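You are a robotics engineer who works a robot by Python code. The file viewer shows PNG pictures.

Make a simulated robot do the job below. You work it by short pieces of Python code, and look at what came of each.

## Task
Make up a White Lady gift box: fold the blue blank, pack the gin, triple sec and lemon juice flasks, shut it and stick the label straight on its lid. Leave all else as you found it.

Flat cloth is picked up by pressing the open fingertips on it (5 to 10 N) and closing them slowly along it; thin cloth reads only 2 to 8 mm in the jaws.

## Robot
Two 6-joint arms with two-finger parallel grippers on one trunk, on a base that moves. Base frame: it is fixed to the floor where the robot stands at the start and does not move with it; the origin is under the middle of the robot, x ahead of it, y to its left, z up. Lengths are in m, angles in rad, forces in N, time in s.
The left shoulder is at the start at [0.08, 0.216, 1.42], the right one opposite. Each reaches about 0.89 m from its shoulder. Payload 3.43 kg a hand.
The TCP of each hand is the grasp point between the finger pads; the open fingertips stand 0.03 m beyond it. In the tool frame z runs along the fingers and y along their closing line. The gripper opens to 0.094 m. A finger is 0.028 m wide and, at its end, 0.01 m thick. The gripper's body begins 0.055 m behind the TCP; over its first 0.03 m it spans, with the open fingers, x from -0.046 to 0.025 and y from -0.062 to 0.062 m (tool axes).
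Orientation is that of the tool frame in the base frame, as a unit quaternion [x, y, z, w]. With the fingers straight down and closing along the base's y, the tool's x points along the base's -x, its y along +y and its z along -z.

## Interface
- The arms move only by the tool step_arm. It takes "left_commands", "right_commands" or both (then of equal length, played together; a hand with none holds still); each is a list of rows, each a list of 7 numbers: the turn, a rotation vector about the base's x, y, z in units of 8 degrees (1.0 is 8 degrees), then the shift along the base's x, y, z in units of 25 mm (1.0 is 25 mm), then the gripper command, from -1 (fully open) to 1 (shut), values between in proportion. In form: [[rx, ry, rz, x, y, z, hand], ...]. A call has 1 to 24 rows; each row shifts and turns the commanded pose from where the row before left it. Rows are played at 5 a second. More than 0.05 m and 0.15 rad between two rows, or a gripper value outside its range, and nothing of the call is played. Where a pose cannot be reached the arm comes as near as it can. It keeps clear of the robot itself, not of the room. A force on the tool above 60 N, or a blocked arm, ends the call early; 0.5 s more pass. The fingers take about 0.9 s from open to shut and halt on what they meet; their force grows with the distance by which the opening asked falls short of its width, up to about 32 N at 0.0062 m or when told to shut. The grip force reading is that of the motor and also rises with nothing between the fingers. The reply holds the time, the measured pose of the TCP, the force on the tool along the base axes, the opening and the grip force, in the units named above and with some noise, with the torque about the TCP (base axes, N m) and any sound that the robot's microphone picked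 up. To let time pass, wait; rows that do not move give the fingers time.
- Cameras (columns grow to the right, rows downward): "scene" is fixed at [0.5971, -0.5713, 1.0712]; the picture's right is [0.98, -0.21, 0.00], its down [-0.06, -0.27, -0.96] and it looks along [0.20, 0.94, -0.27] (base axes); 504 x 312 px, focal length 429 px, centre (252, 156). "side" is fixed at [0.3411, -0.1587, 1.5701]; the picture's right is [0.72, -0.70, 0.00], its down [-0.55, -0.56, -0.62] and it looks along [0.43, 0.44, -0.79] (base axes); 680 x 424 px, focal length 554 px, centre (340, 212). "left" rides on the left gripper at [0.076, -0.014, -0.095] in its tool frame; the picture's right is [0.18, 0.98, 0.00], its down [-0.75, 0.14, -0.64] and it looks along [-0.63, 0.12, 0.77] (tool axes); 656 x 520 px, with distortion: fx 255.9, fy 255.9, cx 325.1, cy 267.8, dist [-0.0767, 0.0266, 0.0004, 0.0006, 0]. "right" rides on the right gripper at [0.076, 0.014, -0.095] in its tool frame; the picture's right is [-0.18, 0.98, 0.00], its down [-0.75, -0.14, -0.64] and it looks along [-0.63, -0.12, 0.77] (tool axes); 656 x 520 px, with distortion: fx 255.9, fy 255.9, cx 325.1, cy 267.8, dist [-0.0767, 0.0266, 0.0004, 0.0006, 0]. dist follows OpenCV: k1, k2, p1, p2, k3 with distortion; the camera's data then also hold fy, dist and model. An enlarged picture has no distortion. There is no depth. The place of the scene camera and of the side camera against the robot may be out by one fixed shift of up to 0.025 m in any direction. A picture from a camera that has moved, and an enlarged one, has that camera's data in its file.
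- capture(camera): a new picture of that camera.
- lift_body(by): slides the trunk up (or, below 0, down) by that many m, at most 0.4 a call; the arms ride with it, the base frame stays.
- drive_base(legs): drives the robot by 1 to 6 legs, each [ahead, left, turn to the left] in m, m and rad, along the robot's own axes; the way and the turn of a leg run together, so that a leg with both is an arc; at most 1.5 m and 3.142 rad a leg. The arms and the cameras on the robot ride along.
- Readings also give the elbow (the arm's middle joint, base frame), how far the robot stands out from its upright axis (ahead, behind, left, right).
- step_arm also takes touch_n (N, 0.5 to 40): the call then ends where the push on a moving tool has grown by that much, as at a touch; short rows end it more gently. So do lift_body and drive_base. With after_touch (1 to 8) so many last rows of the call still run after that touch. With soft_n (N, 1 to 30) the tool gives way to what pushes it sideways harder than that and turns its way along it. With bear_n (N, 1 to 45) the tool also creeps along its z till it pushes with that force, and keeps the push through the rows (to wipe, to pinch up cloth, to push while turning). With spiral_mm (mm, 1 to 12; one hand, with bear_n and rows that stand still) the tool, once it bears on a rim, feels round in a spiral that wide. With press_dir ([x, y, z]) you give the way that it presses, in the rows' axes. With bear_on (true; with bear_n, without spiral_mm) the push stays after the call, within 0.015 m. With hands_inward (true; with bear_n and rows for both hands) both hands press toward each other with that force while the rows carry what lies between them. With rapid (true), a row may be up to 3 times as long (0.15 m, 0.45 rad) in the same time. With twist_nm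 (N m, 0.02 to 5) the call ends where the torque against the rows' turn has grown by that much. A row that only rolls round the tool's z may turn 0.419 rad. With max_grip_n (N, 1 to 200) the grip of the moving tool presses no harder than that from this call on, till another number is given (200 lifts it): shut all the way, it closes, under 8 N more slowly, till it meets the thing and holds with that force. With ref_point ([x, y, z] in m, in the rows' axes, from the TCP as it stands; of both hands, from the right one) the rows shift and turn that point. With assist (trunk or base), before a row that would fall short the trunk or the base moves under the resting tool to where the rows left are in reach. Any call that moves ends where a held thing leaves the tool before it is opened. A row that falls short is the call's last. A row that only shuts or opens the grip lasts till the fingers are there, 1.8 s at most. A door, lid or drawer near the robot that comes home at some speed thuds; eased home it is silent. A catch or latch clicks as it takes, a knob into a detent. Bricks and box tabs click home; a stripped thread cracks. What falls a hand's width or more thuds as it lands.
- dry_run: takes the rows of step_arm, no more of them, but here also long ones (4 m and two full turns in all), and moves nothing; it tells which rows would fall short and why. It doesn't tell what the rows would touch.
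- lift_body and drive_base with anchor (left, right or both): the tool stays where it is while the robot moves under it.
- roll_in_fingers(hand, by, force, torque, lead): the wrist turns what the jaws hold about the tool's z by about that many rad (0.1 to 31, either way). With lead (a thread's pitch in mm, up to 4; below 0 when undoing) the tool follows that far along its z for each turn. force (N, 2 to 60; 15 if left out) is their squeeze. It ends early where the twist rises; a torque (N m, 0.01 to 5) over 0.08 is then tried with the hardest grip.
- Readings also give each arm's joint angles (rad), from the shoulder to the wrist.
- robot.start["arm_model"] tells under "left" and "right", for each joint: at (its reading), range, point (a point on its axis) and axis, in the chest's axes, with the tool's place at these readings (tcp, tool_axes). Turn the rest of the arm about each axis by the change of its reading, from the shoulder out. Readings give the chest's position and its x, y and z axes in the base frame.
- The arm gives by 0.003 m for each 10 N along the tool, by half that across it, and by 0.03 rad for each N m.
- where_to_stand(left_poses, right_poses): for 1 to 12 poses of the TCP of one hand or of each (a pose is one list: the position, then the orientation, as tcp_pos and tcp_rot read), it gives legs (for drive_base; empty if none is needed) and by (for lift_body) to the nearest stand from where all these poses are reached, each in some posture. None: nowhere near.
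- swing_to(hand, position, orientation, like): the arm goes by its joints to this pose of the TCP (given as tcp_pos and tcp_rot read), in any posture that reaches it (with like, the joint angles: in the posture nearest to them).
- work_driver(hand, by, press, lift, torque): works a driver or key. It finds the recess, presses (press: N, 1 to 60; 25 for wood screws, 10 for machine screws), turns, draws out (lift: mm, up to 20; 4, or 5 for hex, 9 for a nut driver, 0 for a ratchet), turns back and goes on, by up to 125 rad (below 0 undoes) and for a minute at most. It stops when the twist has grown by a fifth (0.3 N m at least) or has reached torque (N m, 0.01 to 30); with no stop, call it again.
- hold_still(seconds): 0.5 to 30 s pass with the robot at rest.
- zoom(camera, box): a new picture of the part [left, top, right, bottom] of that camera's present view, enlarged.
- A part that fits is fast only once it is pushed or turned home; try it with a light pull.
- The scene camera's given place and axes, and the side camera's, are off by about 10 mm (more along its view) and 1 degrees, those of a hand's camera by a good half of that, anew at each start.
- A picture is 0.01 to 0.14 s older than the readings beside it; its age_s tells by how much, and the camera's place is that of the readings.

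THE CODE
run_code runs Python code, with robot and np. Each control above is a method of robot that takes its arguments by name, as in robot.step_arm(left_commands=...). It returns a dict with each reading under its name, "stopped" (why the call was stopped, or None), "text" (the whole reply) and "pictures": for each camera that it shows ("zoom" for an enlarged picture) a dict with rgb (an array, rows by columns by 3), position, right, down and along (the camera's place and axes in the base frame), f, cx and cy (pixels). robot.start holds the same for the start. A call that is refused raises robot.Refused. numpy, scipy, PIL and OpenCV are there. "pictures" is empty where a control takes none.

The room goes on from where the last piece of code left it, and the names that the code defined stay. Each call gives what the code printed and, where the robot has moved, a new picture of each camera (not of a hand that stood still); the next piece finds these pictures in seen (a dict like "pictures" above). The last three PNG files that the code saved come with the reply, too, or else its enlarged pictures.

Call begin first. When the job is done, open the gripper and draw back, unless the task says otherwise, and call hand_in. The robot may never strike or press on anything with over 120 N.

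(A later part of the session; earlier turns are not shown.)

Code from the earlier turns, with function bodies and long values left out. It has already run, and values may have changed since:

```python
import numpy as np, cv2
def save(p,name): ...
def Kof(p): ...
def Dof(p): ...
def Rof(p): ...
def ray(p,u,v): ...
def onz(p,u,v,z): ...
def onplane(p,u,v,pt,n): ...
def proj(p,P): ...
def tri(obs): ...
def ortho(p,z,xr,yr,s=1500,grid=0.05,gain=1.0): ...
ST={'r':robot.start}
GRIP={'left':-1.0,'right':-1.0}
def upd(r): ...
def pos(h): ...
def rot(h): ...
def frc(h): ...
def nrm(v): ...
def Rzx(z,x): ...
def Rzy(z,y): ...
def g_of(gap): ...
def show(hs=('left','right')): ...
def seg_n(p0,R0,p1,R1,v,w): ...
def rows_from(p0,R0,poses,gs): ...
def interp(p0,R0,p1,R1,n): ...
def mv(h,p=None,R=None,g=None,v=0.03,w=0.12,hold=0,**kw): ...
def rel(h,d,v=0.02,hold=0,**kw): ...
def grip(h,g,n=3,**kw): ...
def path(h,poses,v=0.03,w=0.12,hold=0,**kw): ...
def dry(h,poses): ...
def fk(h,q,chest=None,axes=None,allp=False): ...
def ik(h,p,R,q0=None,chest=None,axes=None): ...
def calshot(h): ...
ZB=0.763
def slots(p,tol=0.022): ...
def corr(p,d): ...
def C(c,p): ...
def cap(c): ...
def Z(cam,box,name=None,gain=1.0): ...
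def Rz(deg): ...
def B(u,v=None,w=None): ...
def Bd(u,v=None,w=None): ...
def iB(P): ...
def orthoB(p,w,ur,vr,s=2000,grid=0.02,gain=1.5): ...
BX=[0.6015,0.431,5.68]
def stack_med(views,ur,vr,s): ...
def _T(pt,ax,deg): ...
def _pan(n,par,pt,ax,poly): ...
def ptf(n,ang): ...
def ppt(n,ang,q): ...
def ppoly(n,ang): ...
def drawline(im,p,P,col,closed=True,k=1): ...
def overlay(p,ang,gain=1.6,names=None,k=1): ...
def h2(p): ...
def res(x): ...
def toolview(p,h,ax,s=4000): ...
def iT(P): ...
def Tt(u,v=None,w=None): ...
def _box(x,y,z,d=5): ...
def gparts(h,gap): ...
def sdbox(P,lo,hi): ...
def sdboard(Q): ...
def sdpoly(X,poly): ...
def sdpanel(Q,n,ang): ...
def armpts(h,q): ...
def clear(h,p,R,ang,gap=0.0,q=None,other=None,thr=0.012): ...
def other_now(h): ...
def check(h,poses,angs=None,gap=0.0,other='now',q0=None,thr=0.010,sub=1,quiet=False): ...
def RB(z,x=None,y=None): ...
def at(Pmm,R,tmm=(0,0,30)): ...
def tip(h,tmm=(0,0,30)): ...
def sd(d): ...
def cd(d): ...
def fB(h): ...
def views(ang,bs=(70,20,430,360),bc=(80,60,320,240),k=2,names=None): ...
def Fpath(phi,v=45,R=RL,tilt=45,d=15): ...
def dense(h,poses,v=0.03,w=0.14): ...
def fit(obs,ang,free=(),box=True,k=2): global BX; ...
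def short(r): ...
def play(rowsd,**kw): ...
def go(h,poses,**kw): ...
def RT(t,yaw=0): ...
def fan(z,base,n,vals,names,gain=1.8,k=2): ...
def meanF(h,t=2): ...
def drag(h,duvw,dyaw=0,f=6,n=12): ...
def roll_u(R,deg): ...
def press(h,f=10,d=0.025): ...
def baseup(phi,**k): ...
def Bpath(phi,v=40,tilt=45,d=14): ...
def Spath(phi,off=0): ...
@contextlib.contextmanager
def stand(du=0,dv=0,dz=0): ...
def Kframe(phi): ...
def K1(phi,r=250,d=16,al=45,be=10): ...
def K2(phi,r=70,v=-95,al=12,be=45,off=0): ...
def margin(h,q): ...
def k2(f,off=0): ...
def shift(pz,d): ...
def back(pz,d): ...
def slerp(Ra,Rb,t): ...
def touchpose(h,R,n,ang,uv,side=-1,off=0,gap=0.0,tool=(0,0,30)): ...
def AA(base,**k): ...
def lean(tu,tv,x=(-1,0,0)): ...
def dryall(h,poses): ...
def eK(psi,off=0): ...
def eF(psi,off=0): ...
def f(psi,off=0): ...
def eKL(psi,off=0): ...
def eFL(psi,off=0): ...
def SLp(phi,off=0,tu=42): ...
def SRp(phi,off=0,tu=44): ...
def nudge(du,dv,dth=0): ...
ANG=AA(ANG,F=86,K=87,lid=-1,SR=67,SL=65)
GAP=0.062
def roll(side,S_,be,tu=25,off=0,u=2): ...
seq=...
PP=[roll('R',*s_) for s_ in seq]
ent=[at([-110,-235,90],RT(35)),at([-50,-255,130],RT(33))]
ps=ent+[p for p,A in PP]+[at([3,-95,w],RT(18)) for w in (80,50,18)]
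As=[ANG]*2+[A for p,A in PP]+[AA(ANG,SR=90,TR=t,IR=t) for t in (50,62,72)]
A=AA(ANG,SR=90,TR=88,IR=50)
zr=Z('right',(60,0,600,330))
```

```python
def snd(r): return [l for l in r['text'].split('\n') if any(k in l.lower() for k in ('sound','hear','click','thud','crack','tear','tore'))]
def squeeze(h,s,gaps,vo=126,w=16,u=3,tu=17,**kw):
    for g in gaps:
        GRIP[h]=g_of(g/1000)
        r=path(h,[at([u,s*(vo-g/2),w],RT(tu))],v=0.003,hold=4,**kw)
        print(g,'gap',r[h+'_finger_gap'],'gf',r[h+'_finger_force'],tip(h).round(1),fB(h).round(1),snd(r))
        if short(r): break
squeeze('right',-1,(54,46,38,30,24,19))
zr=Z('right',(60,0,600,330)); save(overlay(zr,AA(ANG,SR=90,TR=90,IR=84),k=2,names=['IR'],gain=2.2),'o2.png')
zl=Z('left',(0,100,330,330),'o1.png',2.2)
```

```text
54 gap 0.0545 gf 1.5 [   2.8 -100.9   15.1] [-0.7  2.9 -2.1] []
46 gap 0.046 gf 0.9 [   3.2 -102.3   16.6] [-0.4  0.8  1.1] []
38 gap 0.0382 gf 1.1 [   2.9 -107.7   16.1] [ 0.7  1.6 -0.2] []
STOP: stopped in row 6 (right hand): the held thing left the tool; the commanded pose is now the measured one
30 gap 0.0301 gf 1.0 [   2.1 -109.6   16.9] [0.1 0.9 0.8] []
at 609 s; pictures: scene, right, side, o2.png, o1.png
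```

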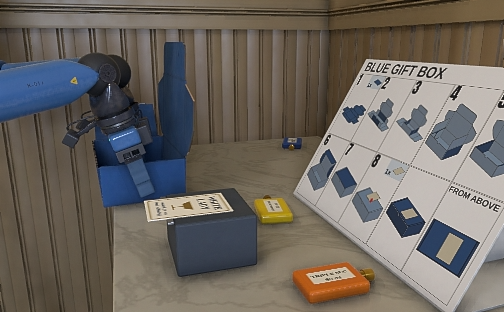

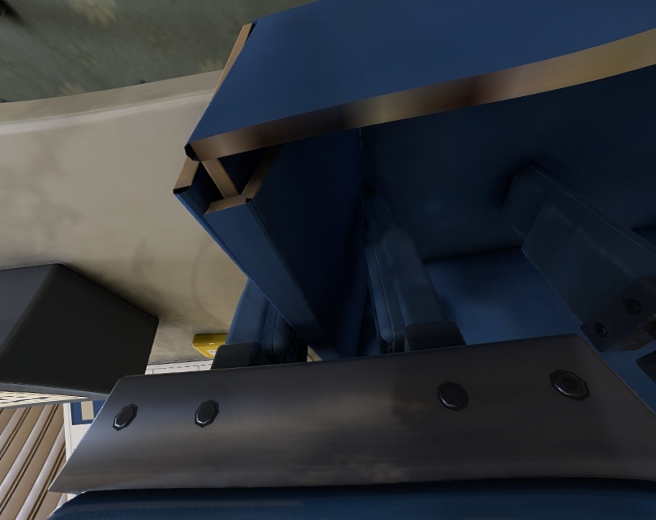

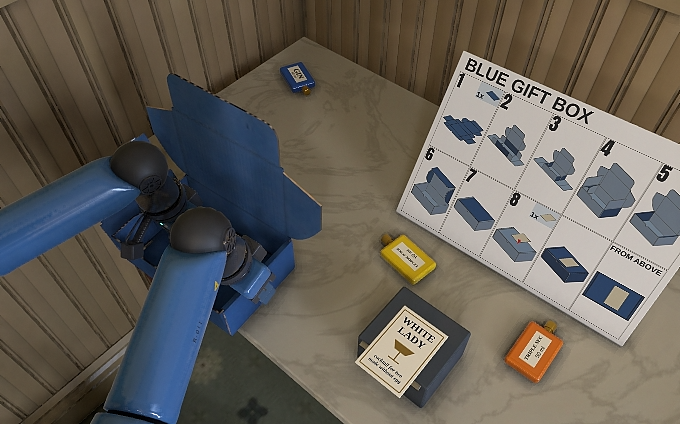

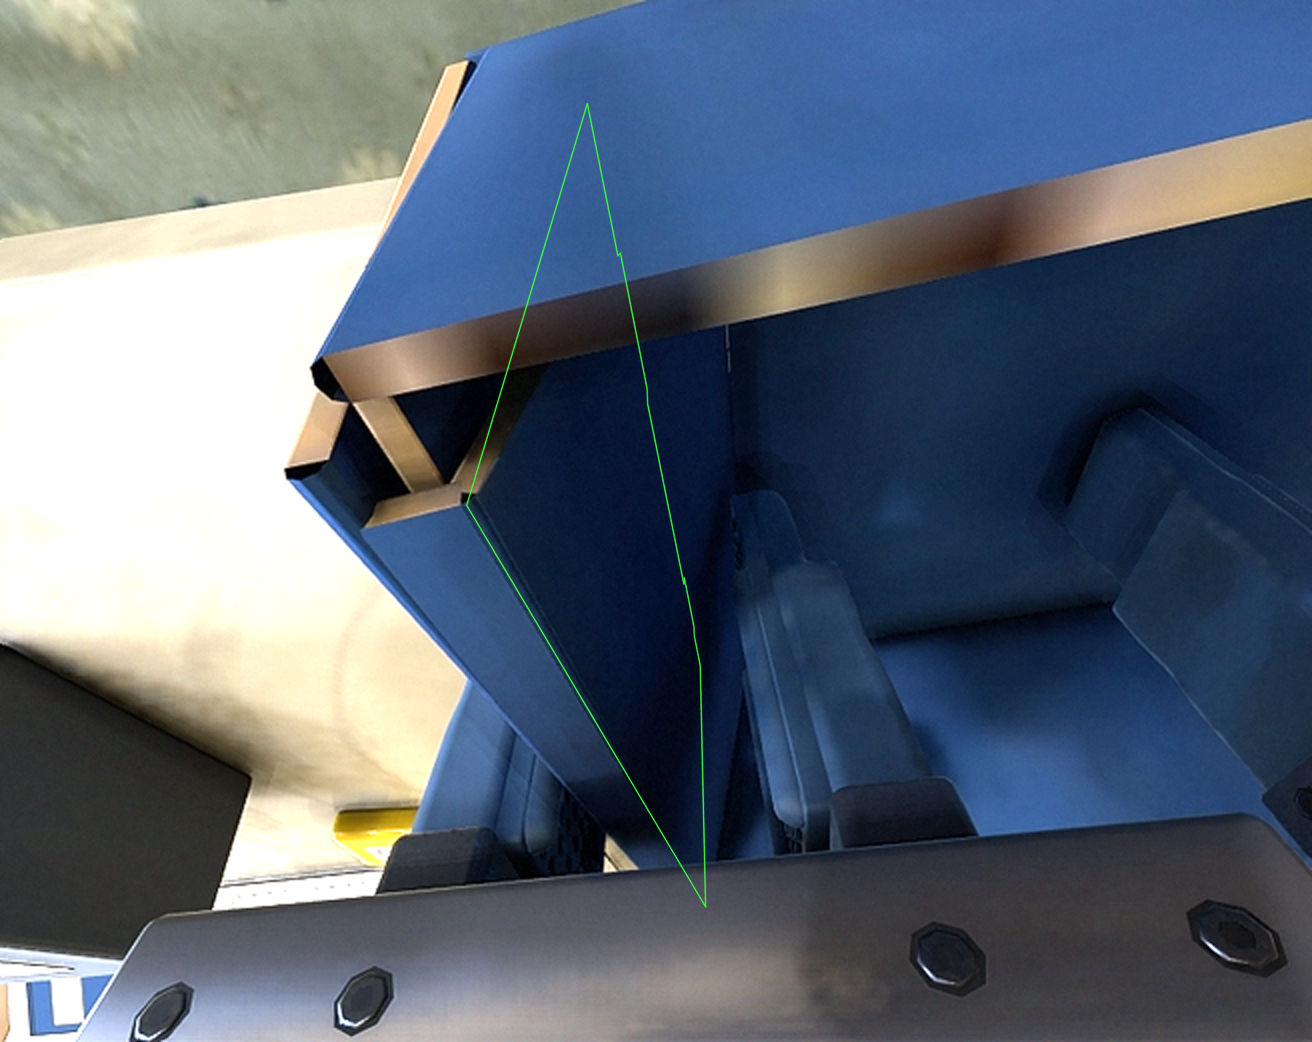

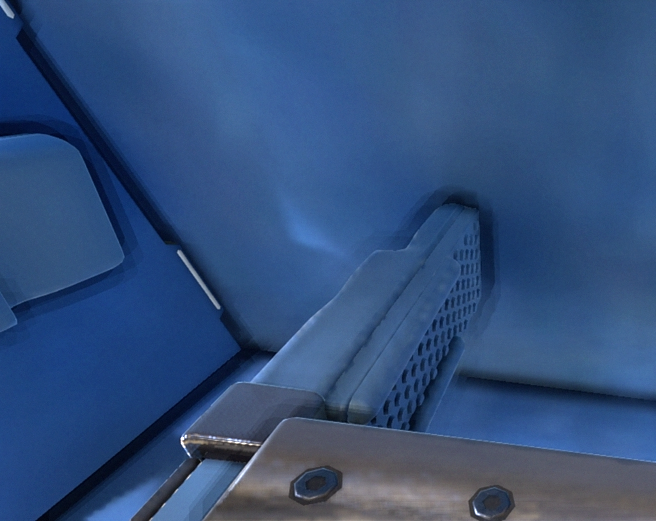

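```python
def squeeze(h,s,gaps,vo=126,w=16,u=3,tu=17,**kw):
    for g in gaps:
        GRIP[h]=g_of(g/1000)
        r=path(h,[at([u,s*(vo-g/2),w],RT(tu))],v=0.003,hold=4,**kw)
        print(g,'gap',r[h+'_finger_gap'],'gf',r[h+'_finger_force'],tip(h).round(1),fB(h).round(1),snd(r))
        if short(r) and 'held thing' not in str(r['stopped']): break
squeeze('right',-1,(25,20,16),vo=125.5)
zl=Z('left',(0,100,330,330),'o0.png',2.2)
squeeze('right',-1,(12,8),vo=124.5)
print(ST['r']['text'])
zr=Z('right',(60,0,600,330),'o2.png',2.2)
zl=Z('left',(0,100,330,330),'o1.png',2.2)
```

```text
25 gap 0.0266 gf 10.0 [   1.7 -110.4   16.4] [-2.7  4.3  2.7] []
20 gap 0.0212 gf 7.7 [   2.9 -113.7   17.6] [-6.7  8.   7.5] []
16 gap 0.017 gf 6.6 [   3.2 -114.9   17.5] [-5.2 13.2  8.2] []
12 gap 0.015 gf 15.9 [   4.1 -116.5   18.2] [-6.6 19.7 11.9] []
8 gap 0.0133 gf 23.0 [   3.9 -119.1   17.5] [-3.7 24.3 14.5] []
clock: 615.8
left_tcp_pos: [0.5408, 0.4202, 0.7944]
left_tcp_rot: [-0.077, 0.992, 0.007, 0.095]
left_wrist_force: [3.8, -6.5, 24.2]
left_mean force: [3.12, -6.66, 23.83]
left_still pressing with: 25
left_ft_torque: [0.19, 0.2, 0.38]
left_finger_gap: 0.0936
left_finger_force: 0.1
left_joint angles: [-0.473, 0.188, 0.0, 1.461, -0.054, -1.47, 0.291]
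left_elbow: [0.1898, 0.457, 1.0088]
right_tcp_pos: [0.5585, 0.2579, 0.8091]
right_tcp_rot: [-0.088, 0.985, 0.009, 0.15]
right_wrist_force: [-7.9, 23.3, 14.5]
right_mean force: [-7.8, 24.23, 14.9]
right_ft_torque: [0.12, 0.19, 0.1]
right_finger_gap: 0.0133
right_finger_force: 23.0
right_joint angles: [-0.258, -0.077, 0.0, 1.799, -0.126, -1.454, 0.415]
right_elbow: [0.2352, 0.0699, 0.9949]
right joints allow a turn about the tool's z of: [2.443, -3.316]
trunk travel left (down, up): [-0.688, 0.152]
robot x, y, heading: [0.0811, 0.2446, 0.335]
stands out: [0.529, 0.383, 0.364, 0.366]
chest position: [0.0774, 0.2423, 1.357]
chest axes: [[0.9438, 0.3306, 0.003], [-0.3306, 0.9438, -0.0026], [-0.0036, 0.0015, 1.0]]
at 616 s; pictures: scene, right, side, o0.png, o2.png, o1.png
```

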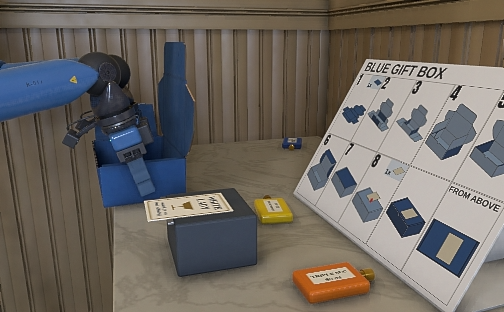

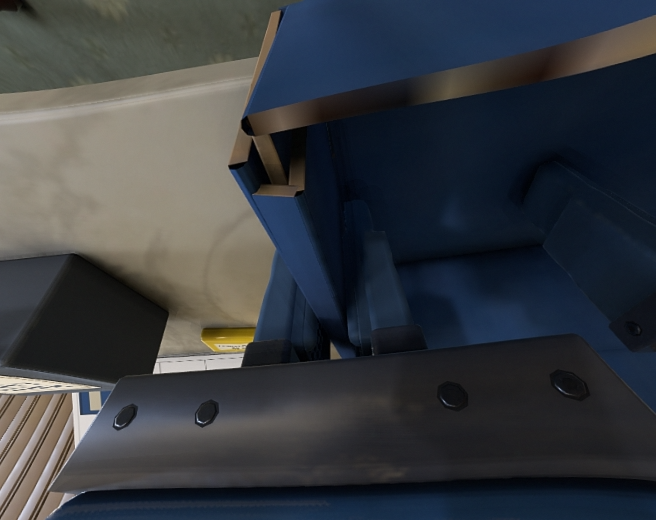

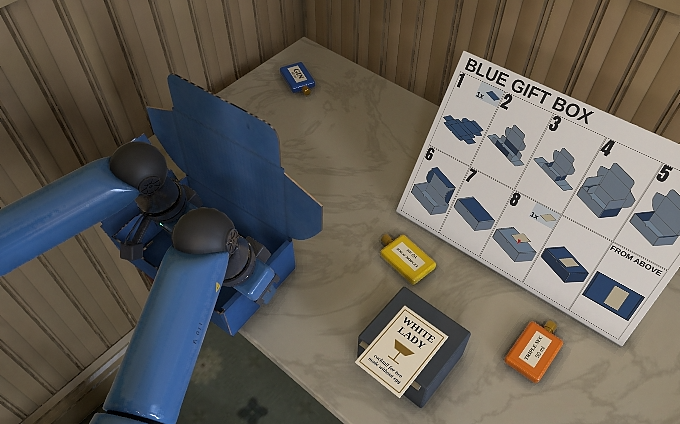

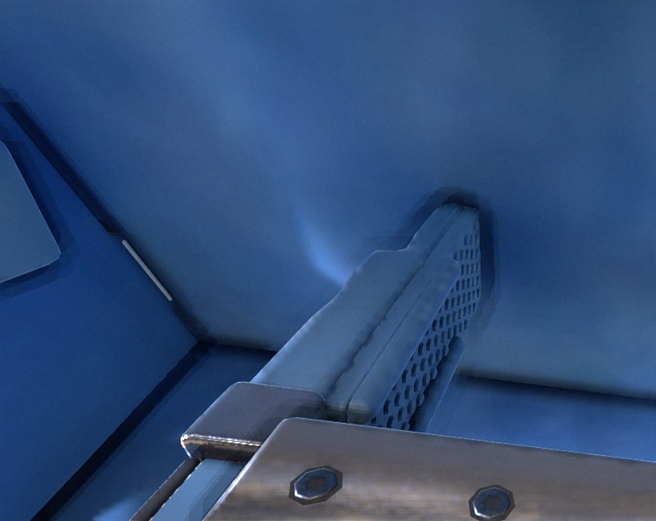

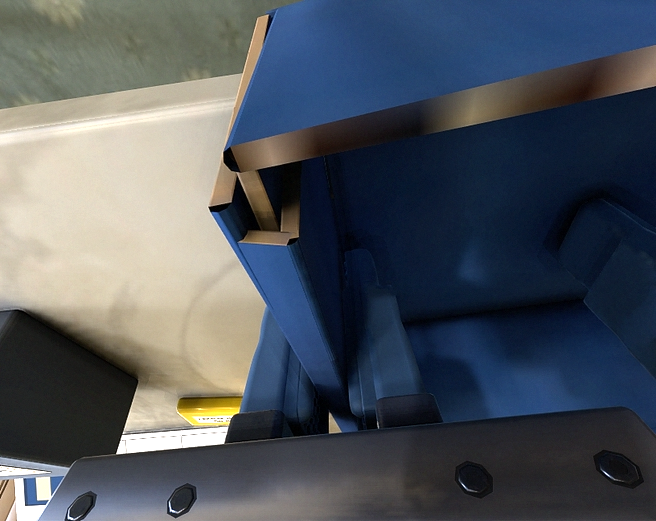

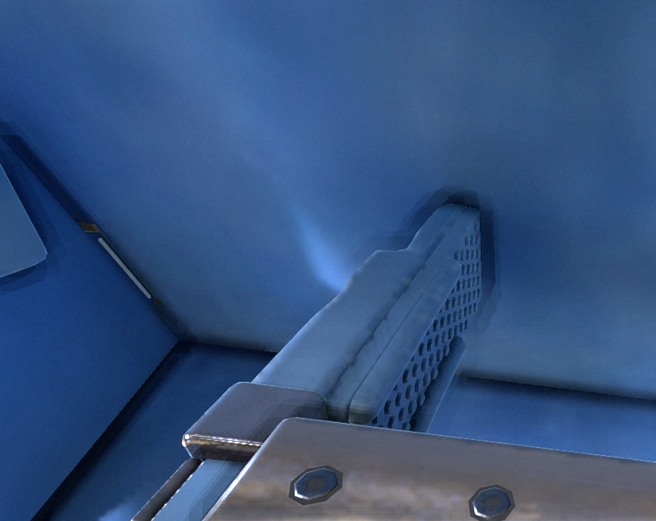

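```python
def st(h): 
    r=ST['r']; print('gap',r[h+'_finger_gap'],'gf',r[h+'_finger_force'],tip(h).round(1),fB(h).round(1),'other',fB('left' if h=='right' else 'right').round(1),snd(r))
rel('right',Bd(0.0005,0,0.002),v=0.001,hold=3); st('right')
rel('right',Bd(0,0,0.002),v=0.001,hold=3); st('right')
zl=Z('left',(0,140,200,300),'o0.png',2.2)
rel('right',Bd(0,0,0.001),v=0.001,hold=3); st('right')
zl=Z('left',(0,140,200,300),'o1.png',2.2)
```

```text
gap 0.0133 gf 23.4 [   4.2 -119.2   16.7] [-4.9 23.3 10.1] other [ 2.6 -7.2 24.7] []
gap 0.0136 gf 23.4 [   4.1 -119.5   16.8] [-3.6 22.4  7.3] other [ 1.  -8.3 23.9] []
gap 0.0136 gf 23.1 [   4.1 -119.5   16.6] [-4.9 21.4  4.4] other [ 0.6 -7.7 23.8] []
at 619 s; pictures: scene, side, o0.png, o1.png
```

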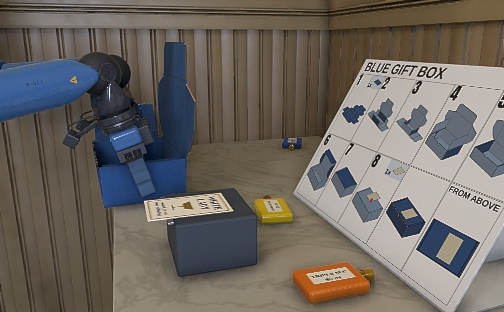

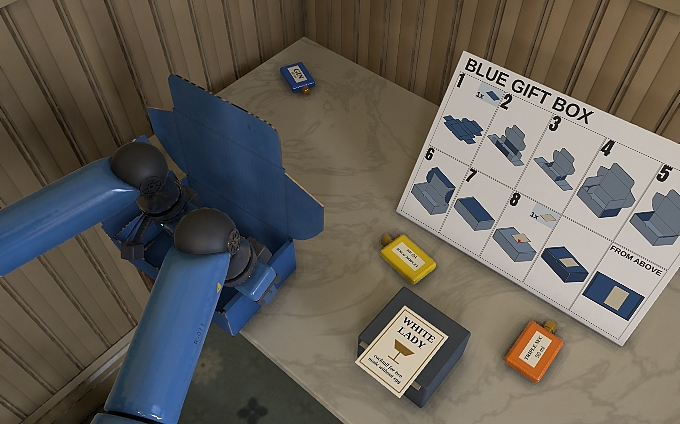

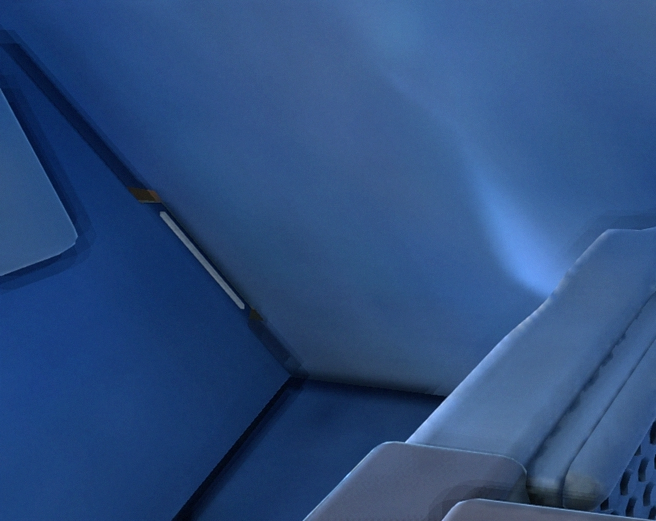

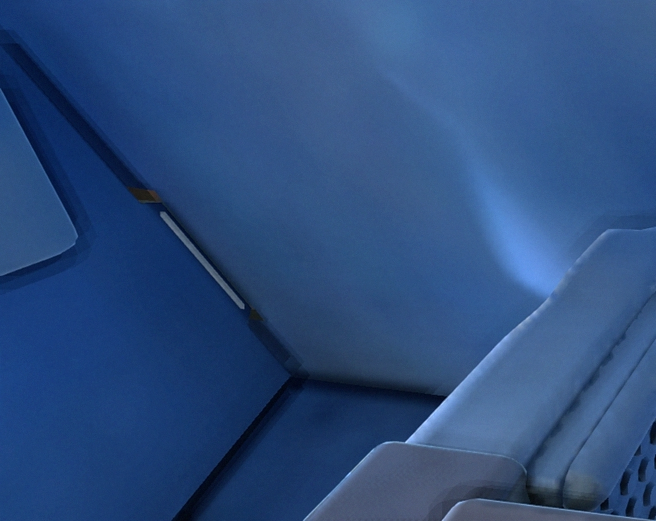

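```python
def extra(r): return [l for l in r['text'].split('\n') if not any(l.startswith(k) for k in ('clock','left','right','trunk travel','robot x','stands out','chest'))]
snd=extra
rel('right',Bd(0.001,0,0.003),v=0.001,hold=3); st('right')
grip('right',g_of(0.004),n=4); st('right')
zl=Z('left',(10,170,130,270),'o0.png',2.2)
grip('right',1.0,n=4); st('right')
zl=Z('left',(10,170,130,270),'o1.png',2.2)
zr=Z('right',(180,0,460,330),'o2.png',2.2)
```

```text
gap 0.0133 gf 23.3 [   4.1 -121.3   18.5] [ 0.1 19.5 -3.8] other [-0.9 -9.9 24.4] []
gap 0.0133 gf 23.8 [   4.3 -121.3   18.5] [-1.7 19.1 -2.6] other [ -0.9 -10.6  23.9] []
gap 0.0133 gf 22.9 [   4.3 -121.5   18.5] [-0.4 18.7 -2. ] other [ -1.2 -10.3  25.1] []
at 623 s; pictures: scene, side, o0.png, o1.png, o2.png
```

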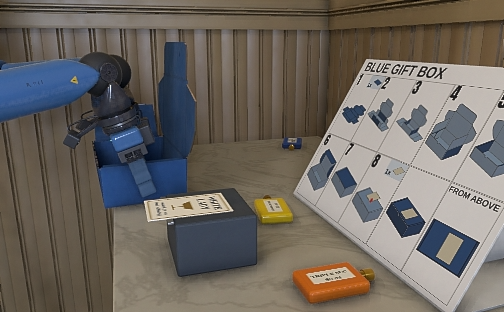

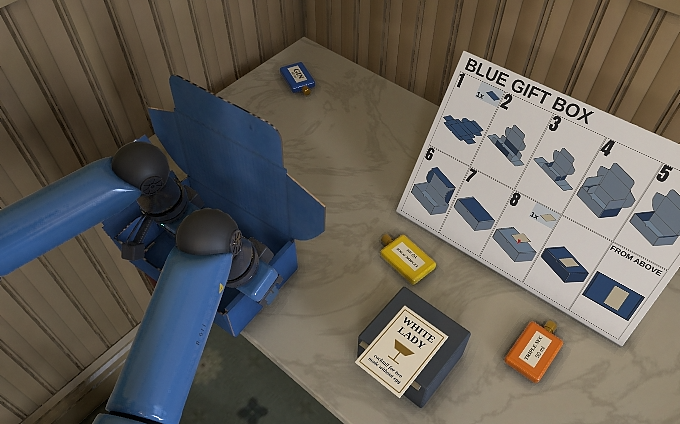

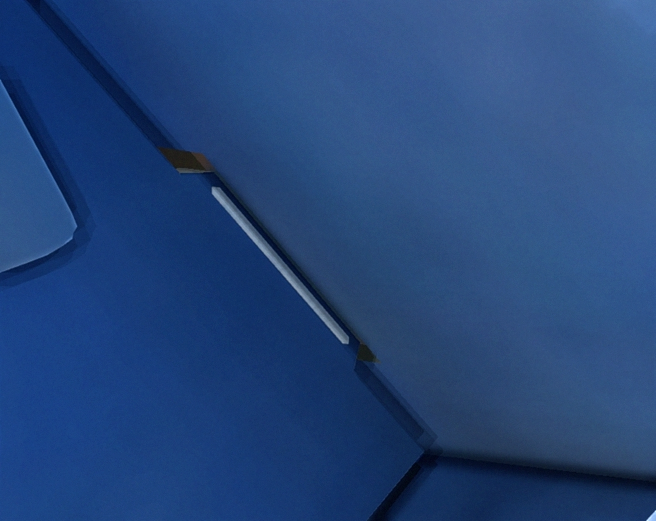

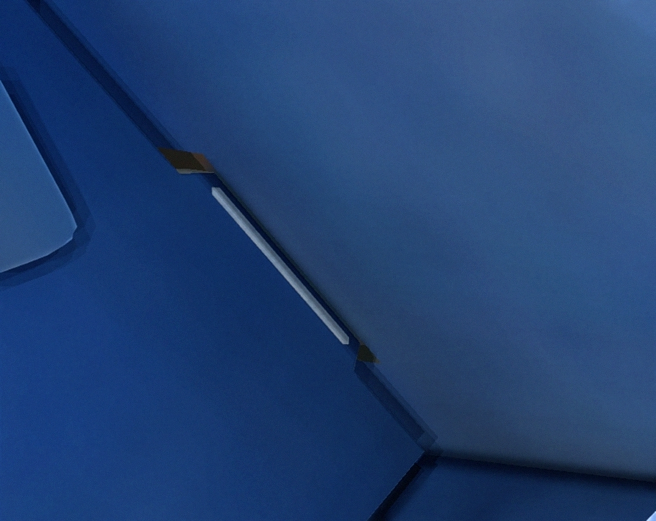

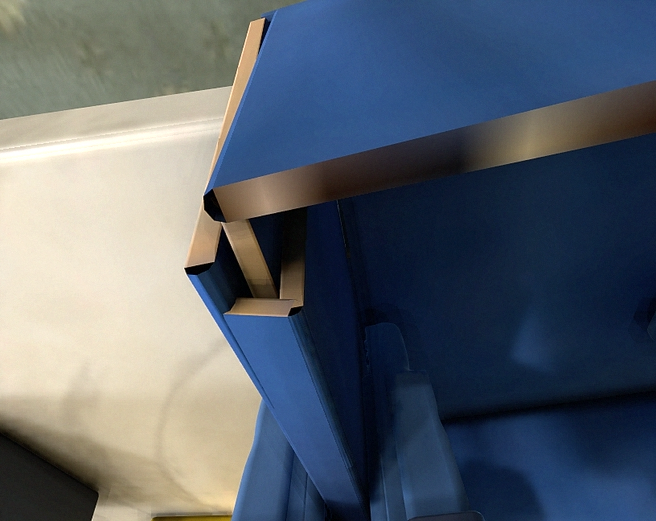

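```python
rel('right',Bd(0,0.0025,0),v=0.001,hold=3); st('right')
rel('right',Bd(0,0.0015,-0.001),v=0.001,hold=3); st('right')
zl=Z('left',(10,170,130,270),'o0.png',2.2)
grip('right',g_of(0.03),n=5); st('right')
zl=Z('left',(10,170,130,270),'o1.png',2.2)
zr=Z('right',(180,0,460,330),'o2.png',2.2)
```

```text
gap 0.0133 gf 23.2 [   4.3 -121.5   18.5] [ 0.7 13.6 -4.3] other [-1.9 -9.8 26. ] []
gap 0.0133 gf 22.6 [   4.4 -121.4   18.5] [1.9 9.2 0.6] other [-0.8 -8.8 25.4] []
gap 0.0299 gf 0.0 [   4.2 -121.3   18.3] [-0.8 -0.4 -0.3] other [-0.  -5.7 25.4] []
at 627 s; pictures: scene, right, side, o0.png, o1.png, o2.png
```

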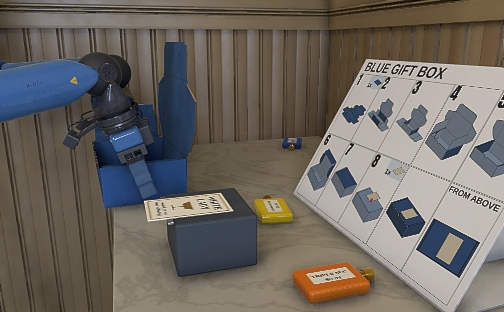

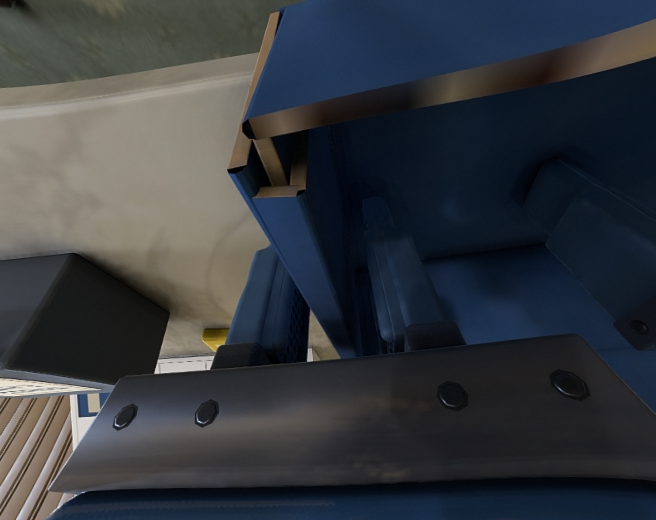

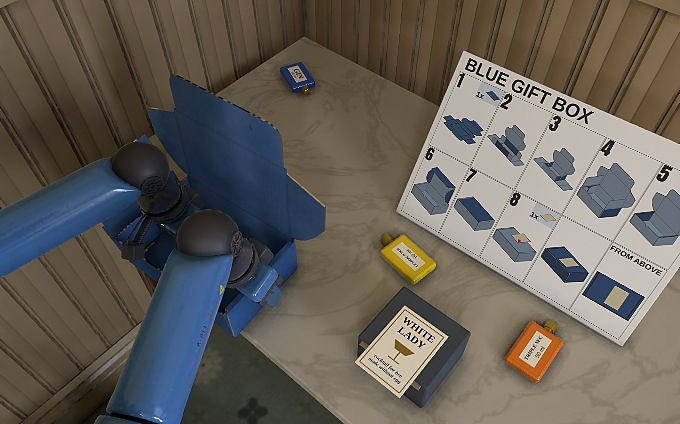

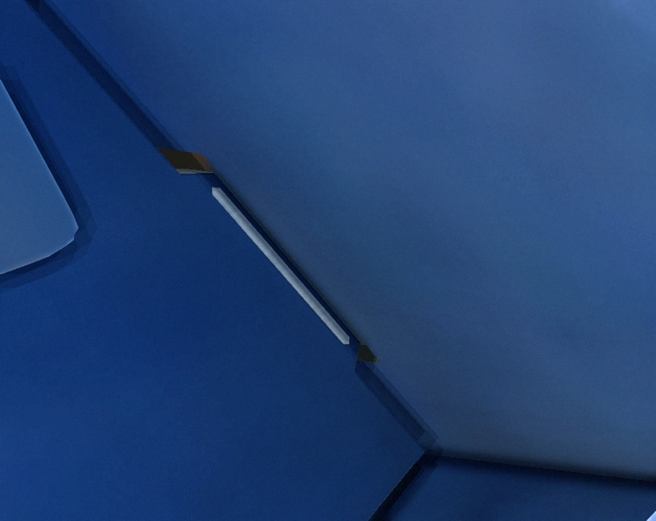

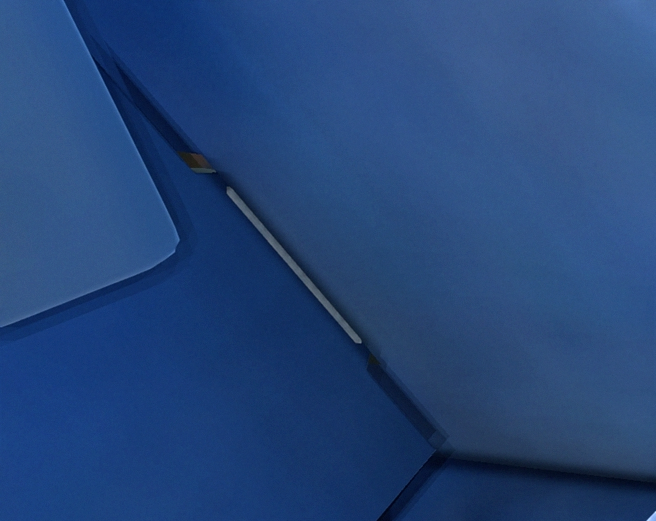

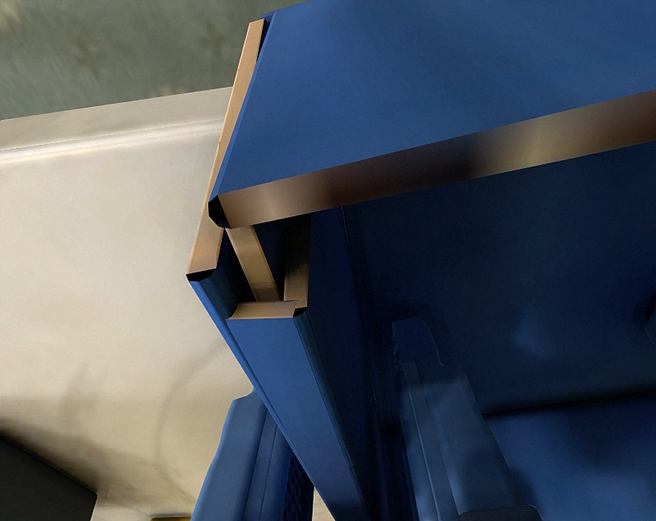

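```python
for nm,px in (('slot near end, inner',(217,173)),('slot near end, outer',(180,153)),('slot far end',(380,366)),('stripe a',(229,190)),('stripe b',(360,342)),('K corner',(440,452))):
    print(nm,(iB(onz(zl,*px,ZB))*1000).round(1))
print('scale',(iB(onz(zl,213,190,ZB))*1000).round(1))
nu=Bd(1,0,0)
zr2=Z('right',(205,105,335,225),'o2.png',2.0)
zl2=Z('left',(0,40,110,150),'o1.png',2.5)
for nm,px,u in (('S top outer',(189,275),-78),('S top inner',(215,271),-78),('T out top',(229,318),-75),('T in top',(297,316),-75),('T in low',(295,302),-75),('I top inner',(307,309),-75),('S bot outer',(250,22),-78),('S bot inner',(265,20),-78)):
    print(nm,(iB(onplane(zr,*px,B(u/1000,0,0),nu))*1000).round(1))
```

```text
slot near end, inner [  29.  -117.8    0. ]
slot near end, outer [  26.8 -120.     0. ]
slot far end [  59.3 -117.7    0. ]
stripe a [  31.4 -118.     0. ]
stripe b [  55.  -117.7    0. ]
K corner [  76.5 -119.5    0. ]
scale [  31.8 -119.9    0. ]
S top outer [ -78.  -129.7   74.6]
S top inner [ -78.  -127.3   74.8]
T out top [ -75.  -127.    77.5]
T in top [ -75.  -120.7   78.8]
T in low [ -75.  -120.9   77. ]
I top inner [ -75.  -119.8   78.2]
S bot outer [ -78.  -129.4   -2.4]
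S bot inner [ -78.  -126.2   -0.9]
at 627 s; pictures: o2.png, o1.png
```

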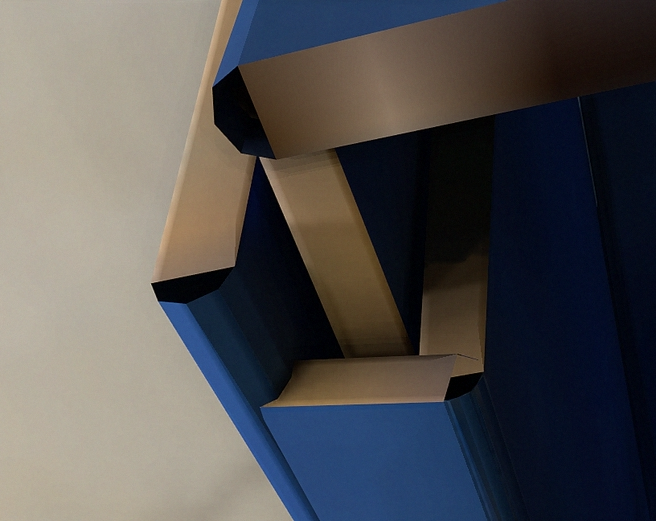

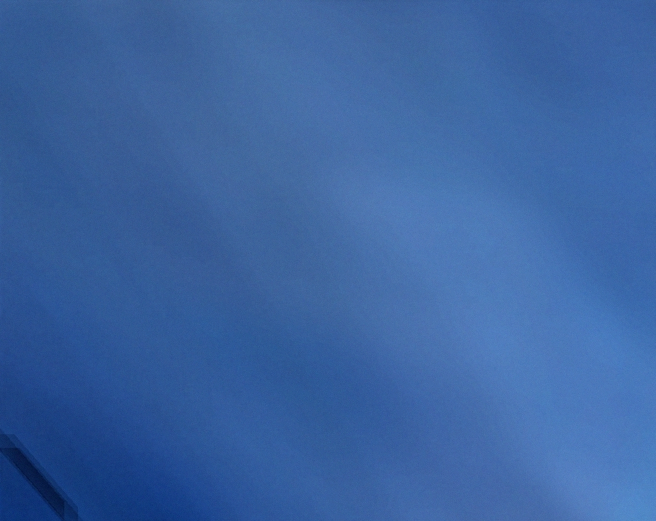

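```python
print(ANG,BX,GRIP)
show()
ANG.update(SR=90,TR=90,IR=90)
nudge(1,-4.8)
a,b=views(ANG)
pl=cap('left'); save(overlay(pl,ANG,k=2),'l.png')
```

```text
{'F': 86, 'K': 87, 'lid': -1, 'eKR': np.float64(87.91219879752632), 'eFR': np.float64(85.7322203761024), 'eKL': 85, 'eFL': 85, 'SL': 65, 'SR': 67} [np.float64(0.5425412236028362), np.float64(0.37582516054693066), np.float64(10.13403015785177)] {'left': -1, 'right': 0.36170212765957455}
left p [0.5427 0.418  0.7932] z [ 0.182  0.024 -0.983] x [-0.97 -0.15 -0.18] F [ 1.  -5.6 25.4] gap 0.0936 gf 0.0 q [-0.47  0.19  0.    1.46 -0.05 -1.47  0.29]
right p [0.5592 0.2556 0.8099] z [ 0.293  0.053 -0.955] x [-0.94 -0.17 -0.3 ] F [-0.7 -0.5 -0.3] gap 0.0299 gf 0.0 q [-0.25 -0.08  0.    1.8  -0.12 -1.45  0.4 ]
t 627.5 stopped None ["right joints allow a turn about the tool's z of: [2.443, -3.316]"]
at 627 s; pictures: o0.png, o1.png, l.png
```

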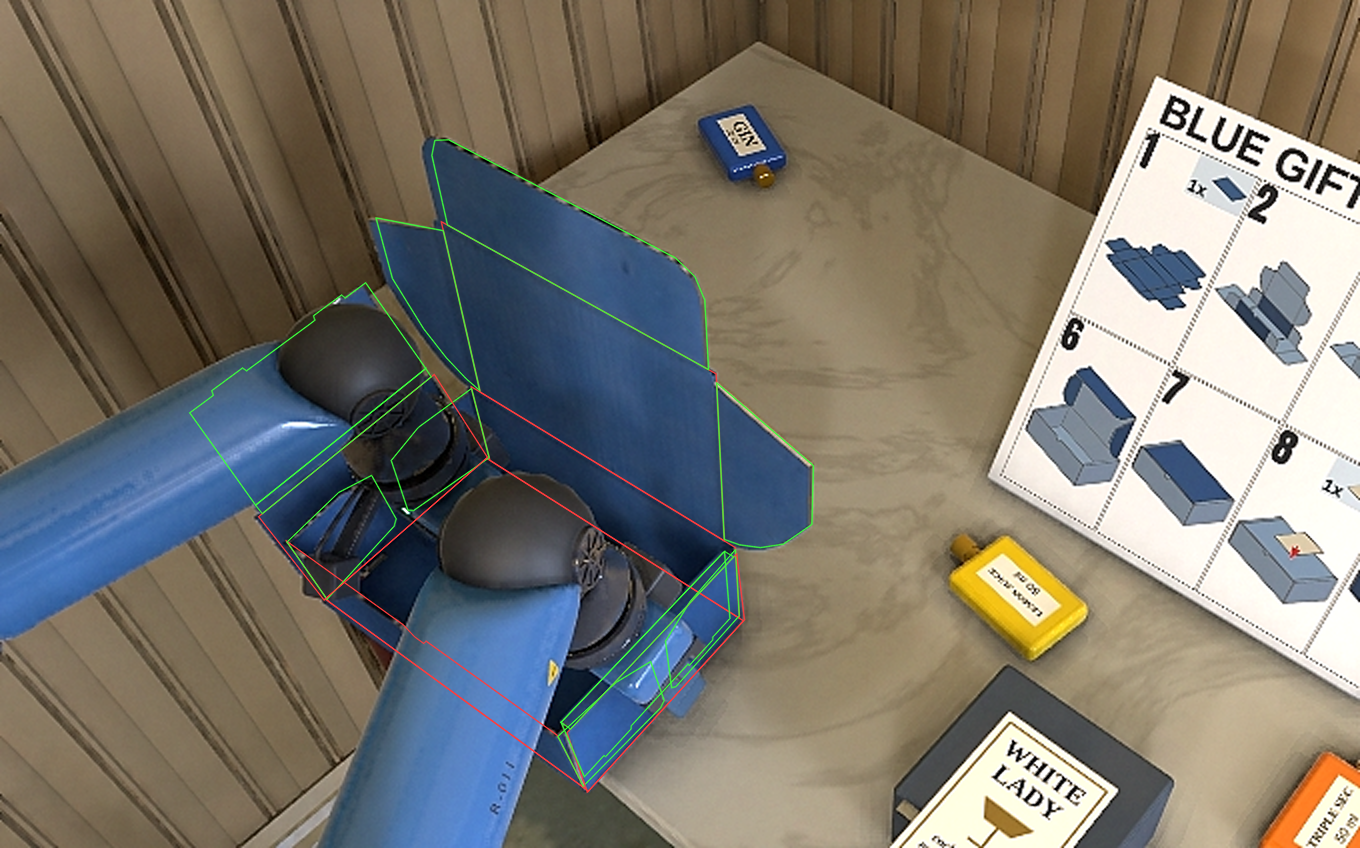

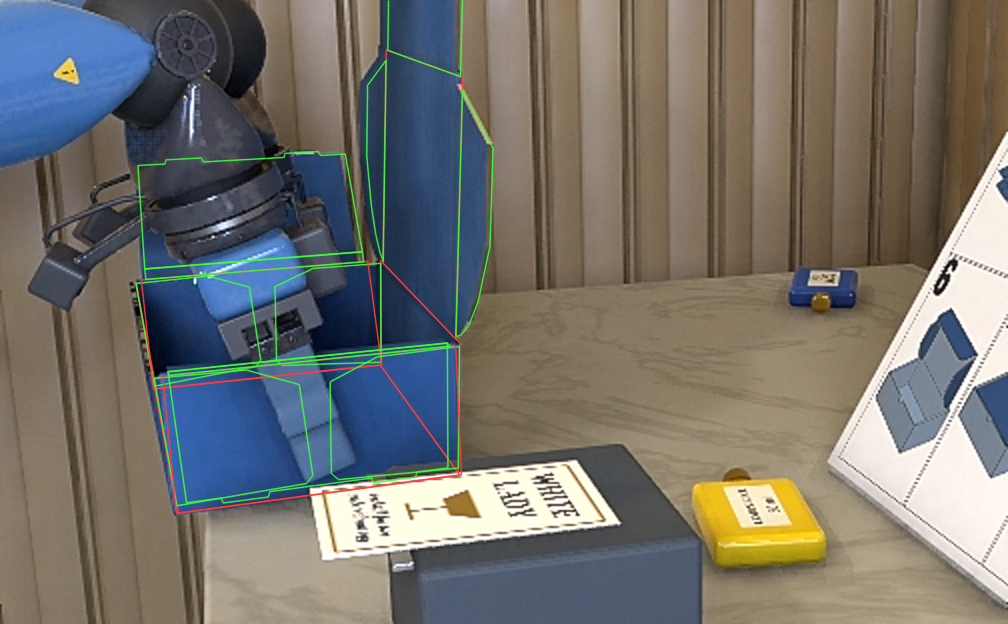

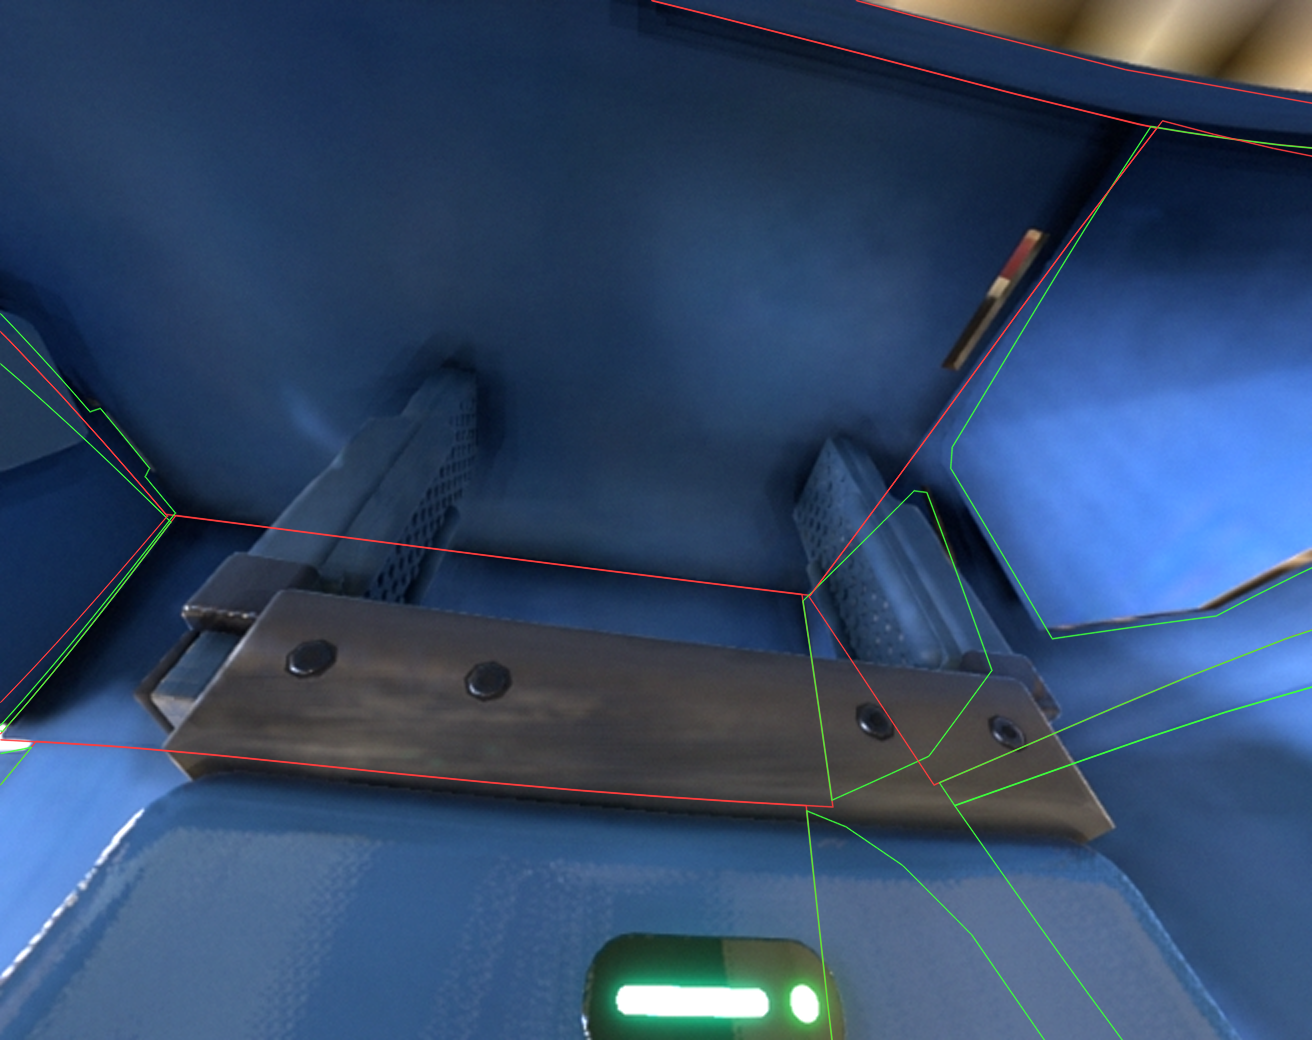

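```python
z1=Z('left',(10,170,130,270),'z1.png',gain=3.0)
pr=cap('right'); save(np.clip(pr['rgb']*2.0,0,255).astype(np.uint8),'z2.png')
z3=Z('scene',(120,200,240,250),'z3.png',gain=1.6)
print(tip('right'),tip('left'))
```

```text
[   3.1715 -116.4744   18.2588] [12.0751 46.0293  0.7093]
at 627 s; pictures: z1.png, z2.png, z3.png
```

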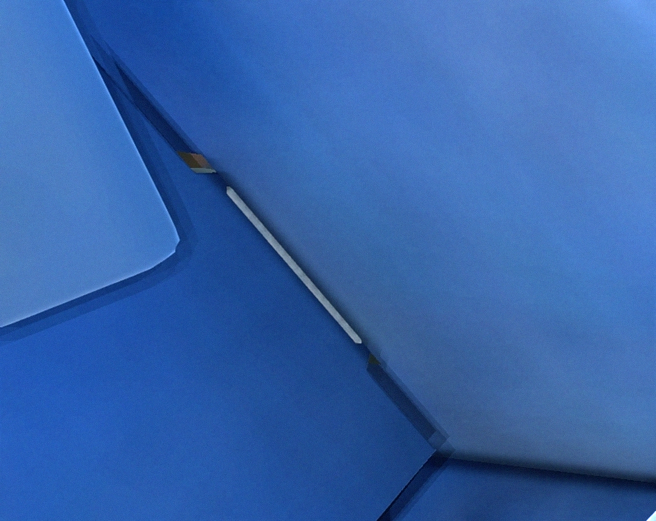

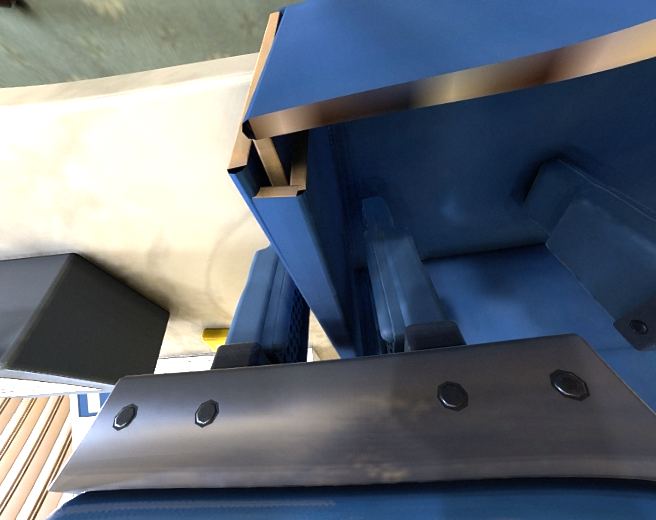

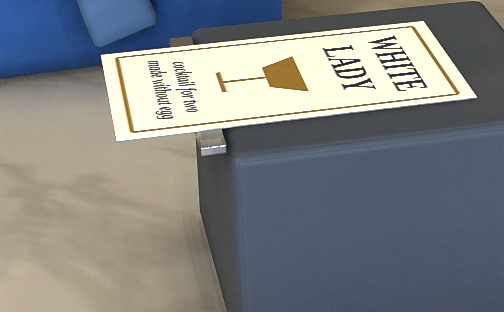

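```python
print(ST['r']['text']); print(list(ST['r'].keys()))
z1=Z('left',(35,190,85,230),'z1.png',gain=3.5)
z2=Z('right',(290,110,410,290),'z2.png',gain=4.0)
z3=Z('right',(210,90,350,230),'z3.png',gain=1.8)
```

```text
clock: 627.5
left_tcp_pos: [0.5427, 0.418, 0.7932]
left_tcp_rot: [-0.075, 0.993, 0.005, 0.092]
left_wrist_force: [1.0, -5.6, 25.4]
left_mean force: [0.81, -6.58, 25.04]
left_still pressing with: 25
left_ft_torque: [0.08, 0.22, 0.3]
left_finger_gap: 0.0936
left_finger_force: 0.0
left_joint angles: [-0.471, 0.188, 0.0, 1.461, -0.049, -1.473, 0.286]
left_elbow: [0.1891, 0.4584, 1.0062]
right_tcp_pos: [0.5592, 0.2556, 0.8099]
right_tcp_rot: [-0.09, 0.985, 0.013, 0.15]
right_wrist_force: [-0.7, -0.5, -0.3]
right_mean force: [0.1, 0.05, 0.59]
right_ft_torque: [-0.01, 0.02, 0.02]
right_finger_gap: 0.0299
right_finger_force: 0.0
right_joint angles: [-0.251, -0.08, 0.0, 1.805, -0.12, -1.449, 0.403]
right_elbow: [0.2331, 0.0683, 0.9933]
right joints allow a turn about the tool's z of: [2.443, -3.316]
trunk travel left (down, up): [-0.688, 0.152]
robot x, y, heading: [0.0811, 0.2445, 0.335]
stands out: [0.529, 0.383, 0.364, 0.366]
chest position: [0.0801, 0.2392, 1.3554]
chest axes: [[0.9439, 0.3303, 0.0022], [-0.3303, 0.9439, 0.001], [-0.0018, -0.0016, 1.0]]
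['stopped', 'text', 'clock', 'left_tcp_pos', 'left_tcp_rot', 'left_wrist_force', 'left_mean force', 'left_still pressing with', 'left_ft_torque', 'left_finger_gap', 'left_finger_force', 'left_joint angles', 'left_elbow', 'right_tcp_pos', 'right_tcp_rot', 'right_wrist_force', 'right_mean force', 'right_ft_torque', 'right_finger_gap', 'right_finger_force', 'right_joint angles', 'right_elbow', "right joints allow a turn about the tool's z of", 'trunk travel left (down, up)', 'robot x, y, heading', 'stands out', 'chest position', 'chest axes', 'pictures']
at 627 s; pictures: z1.png, z2.png, z3.png
```

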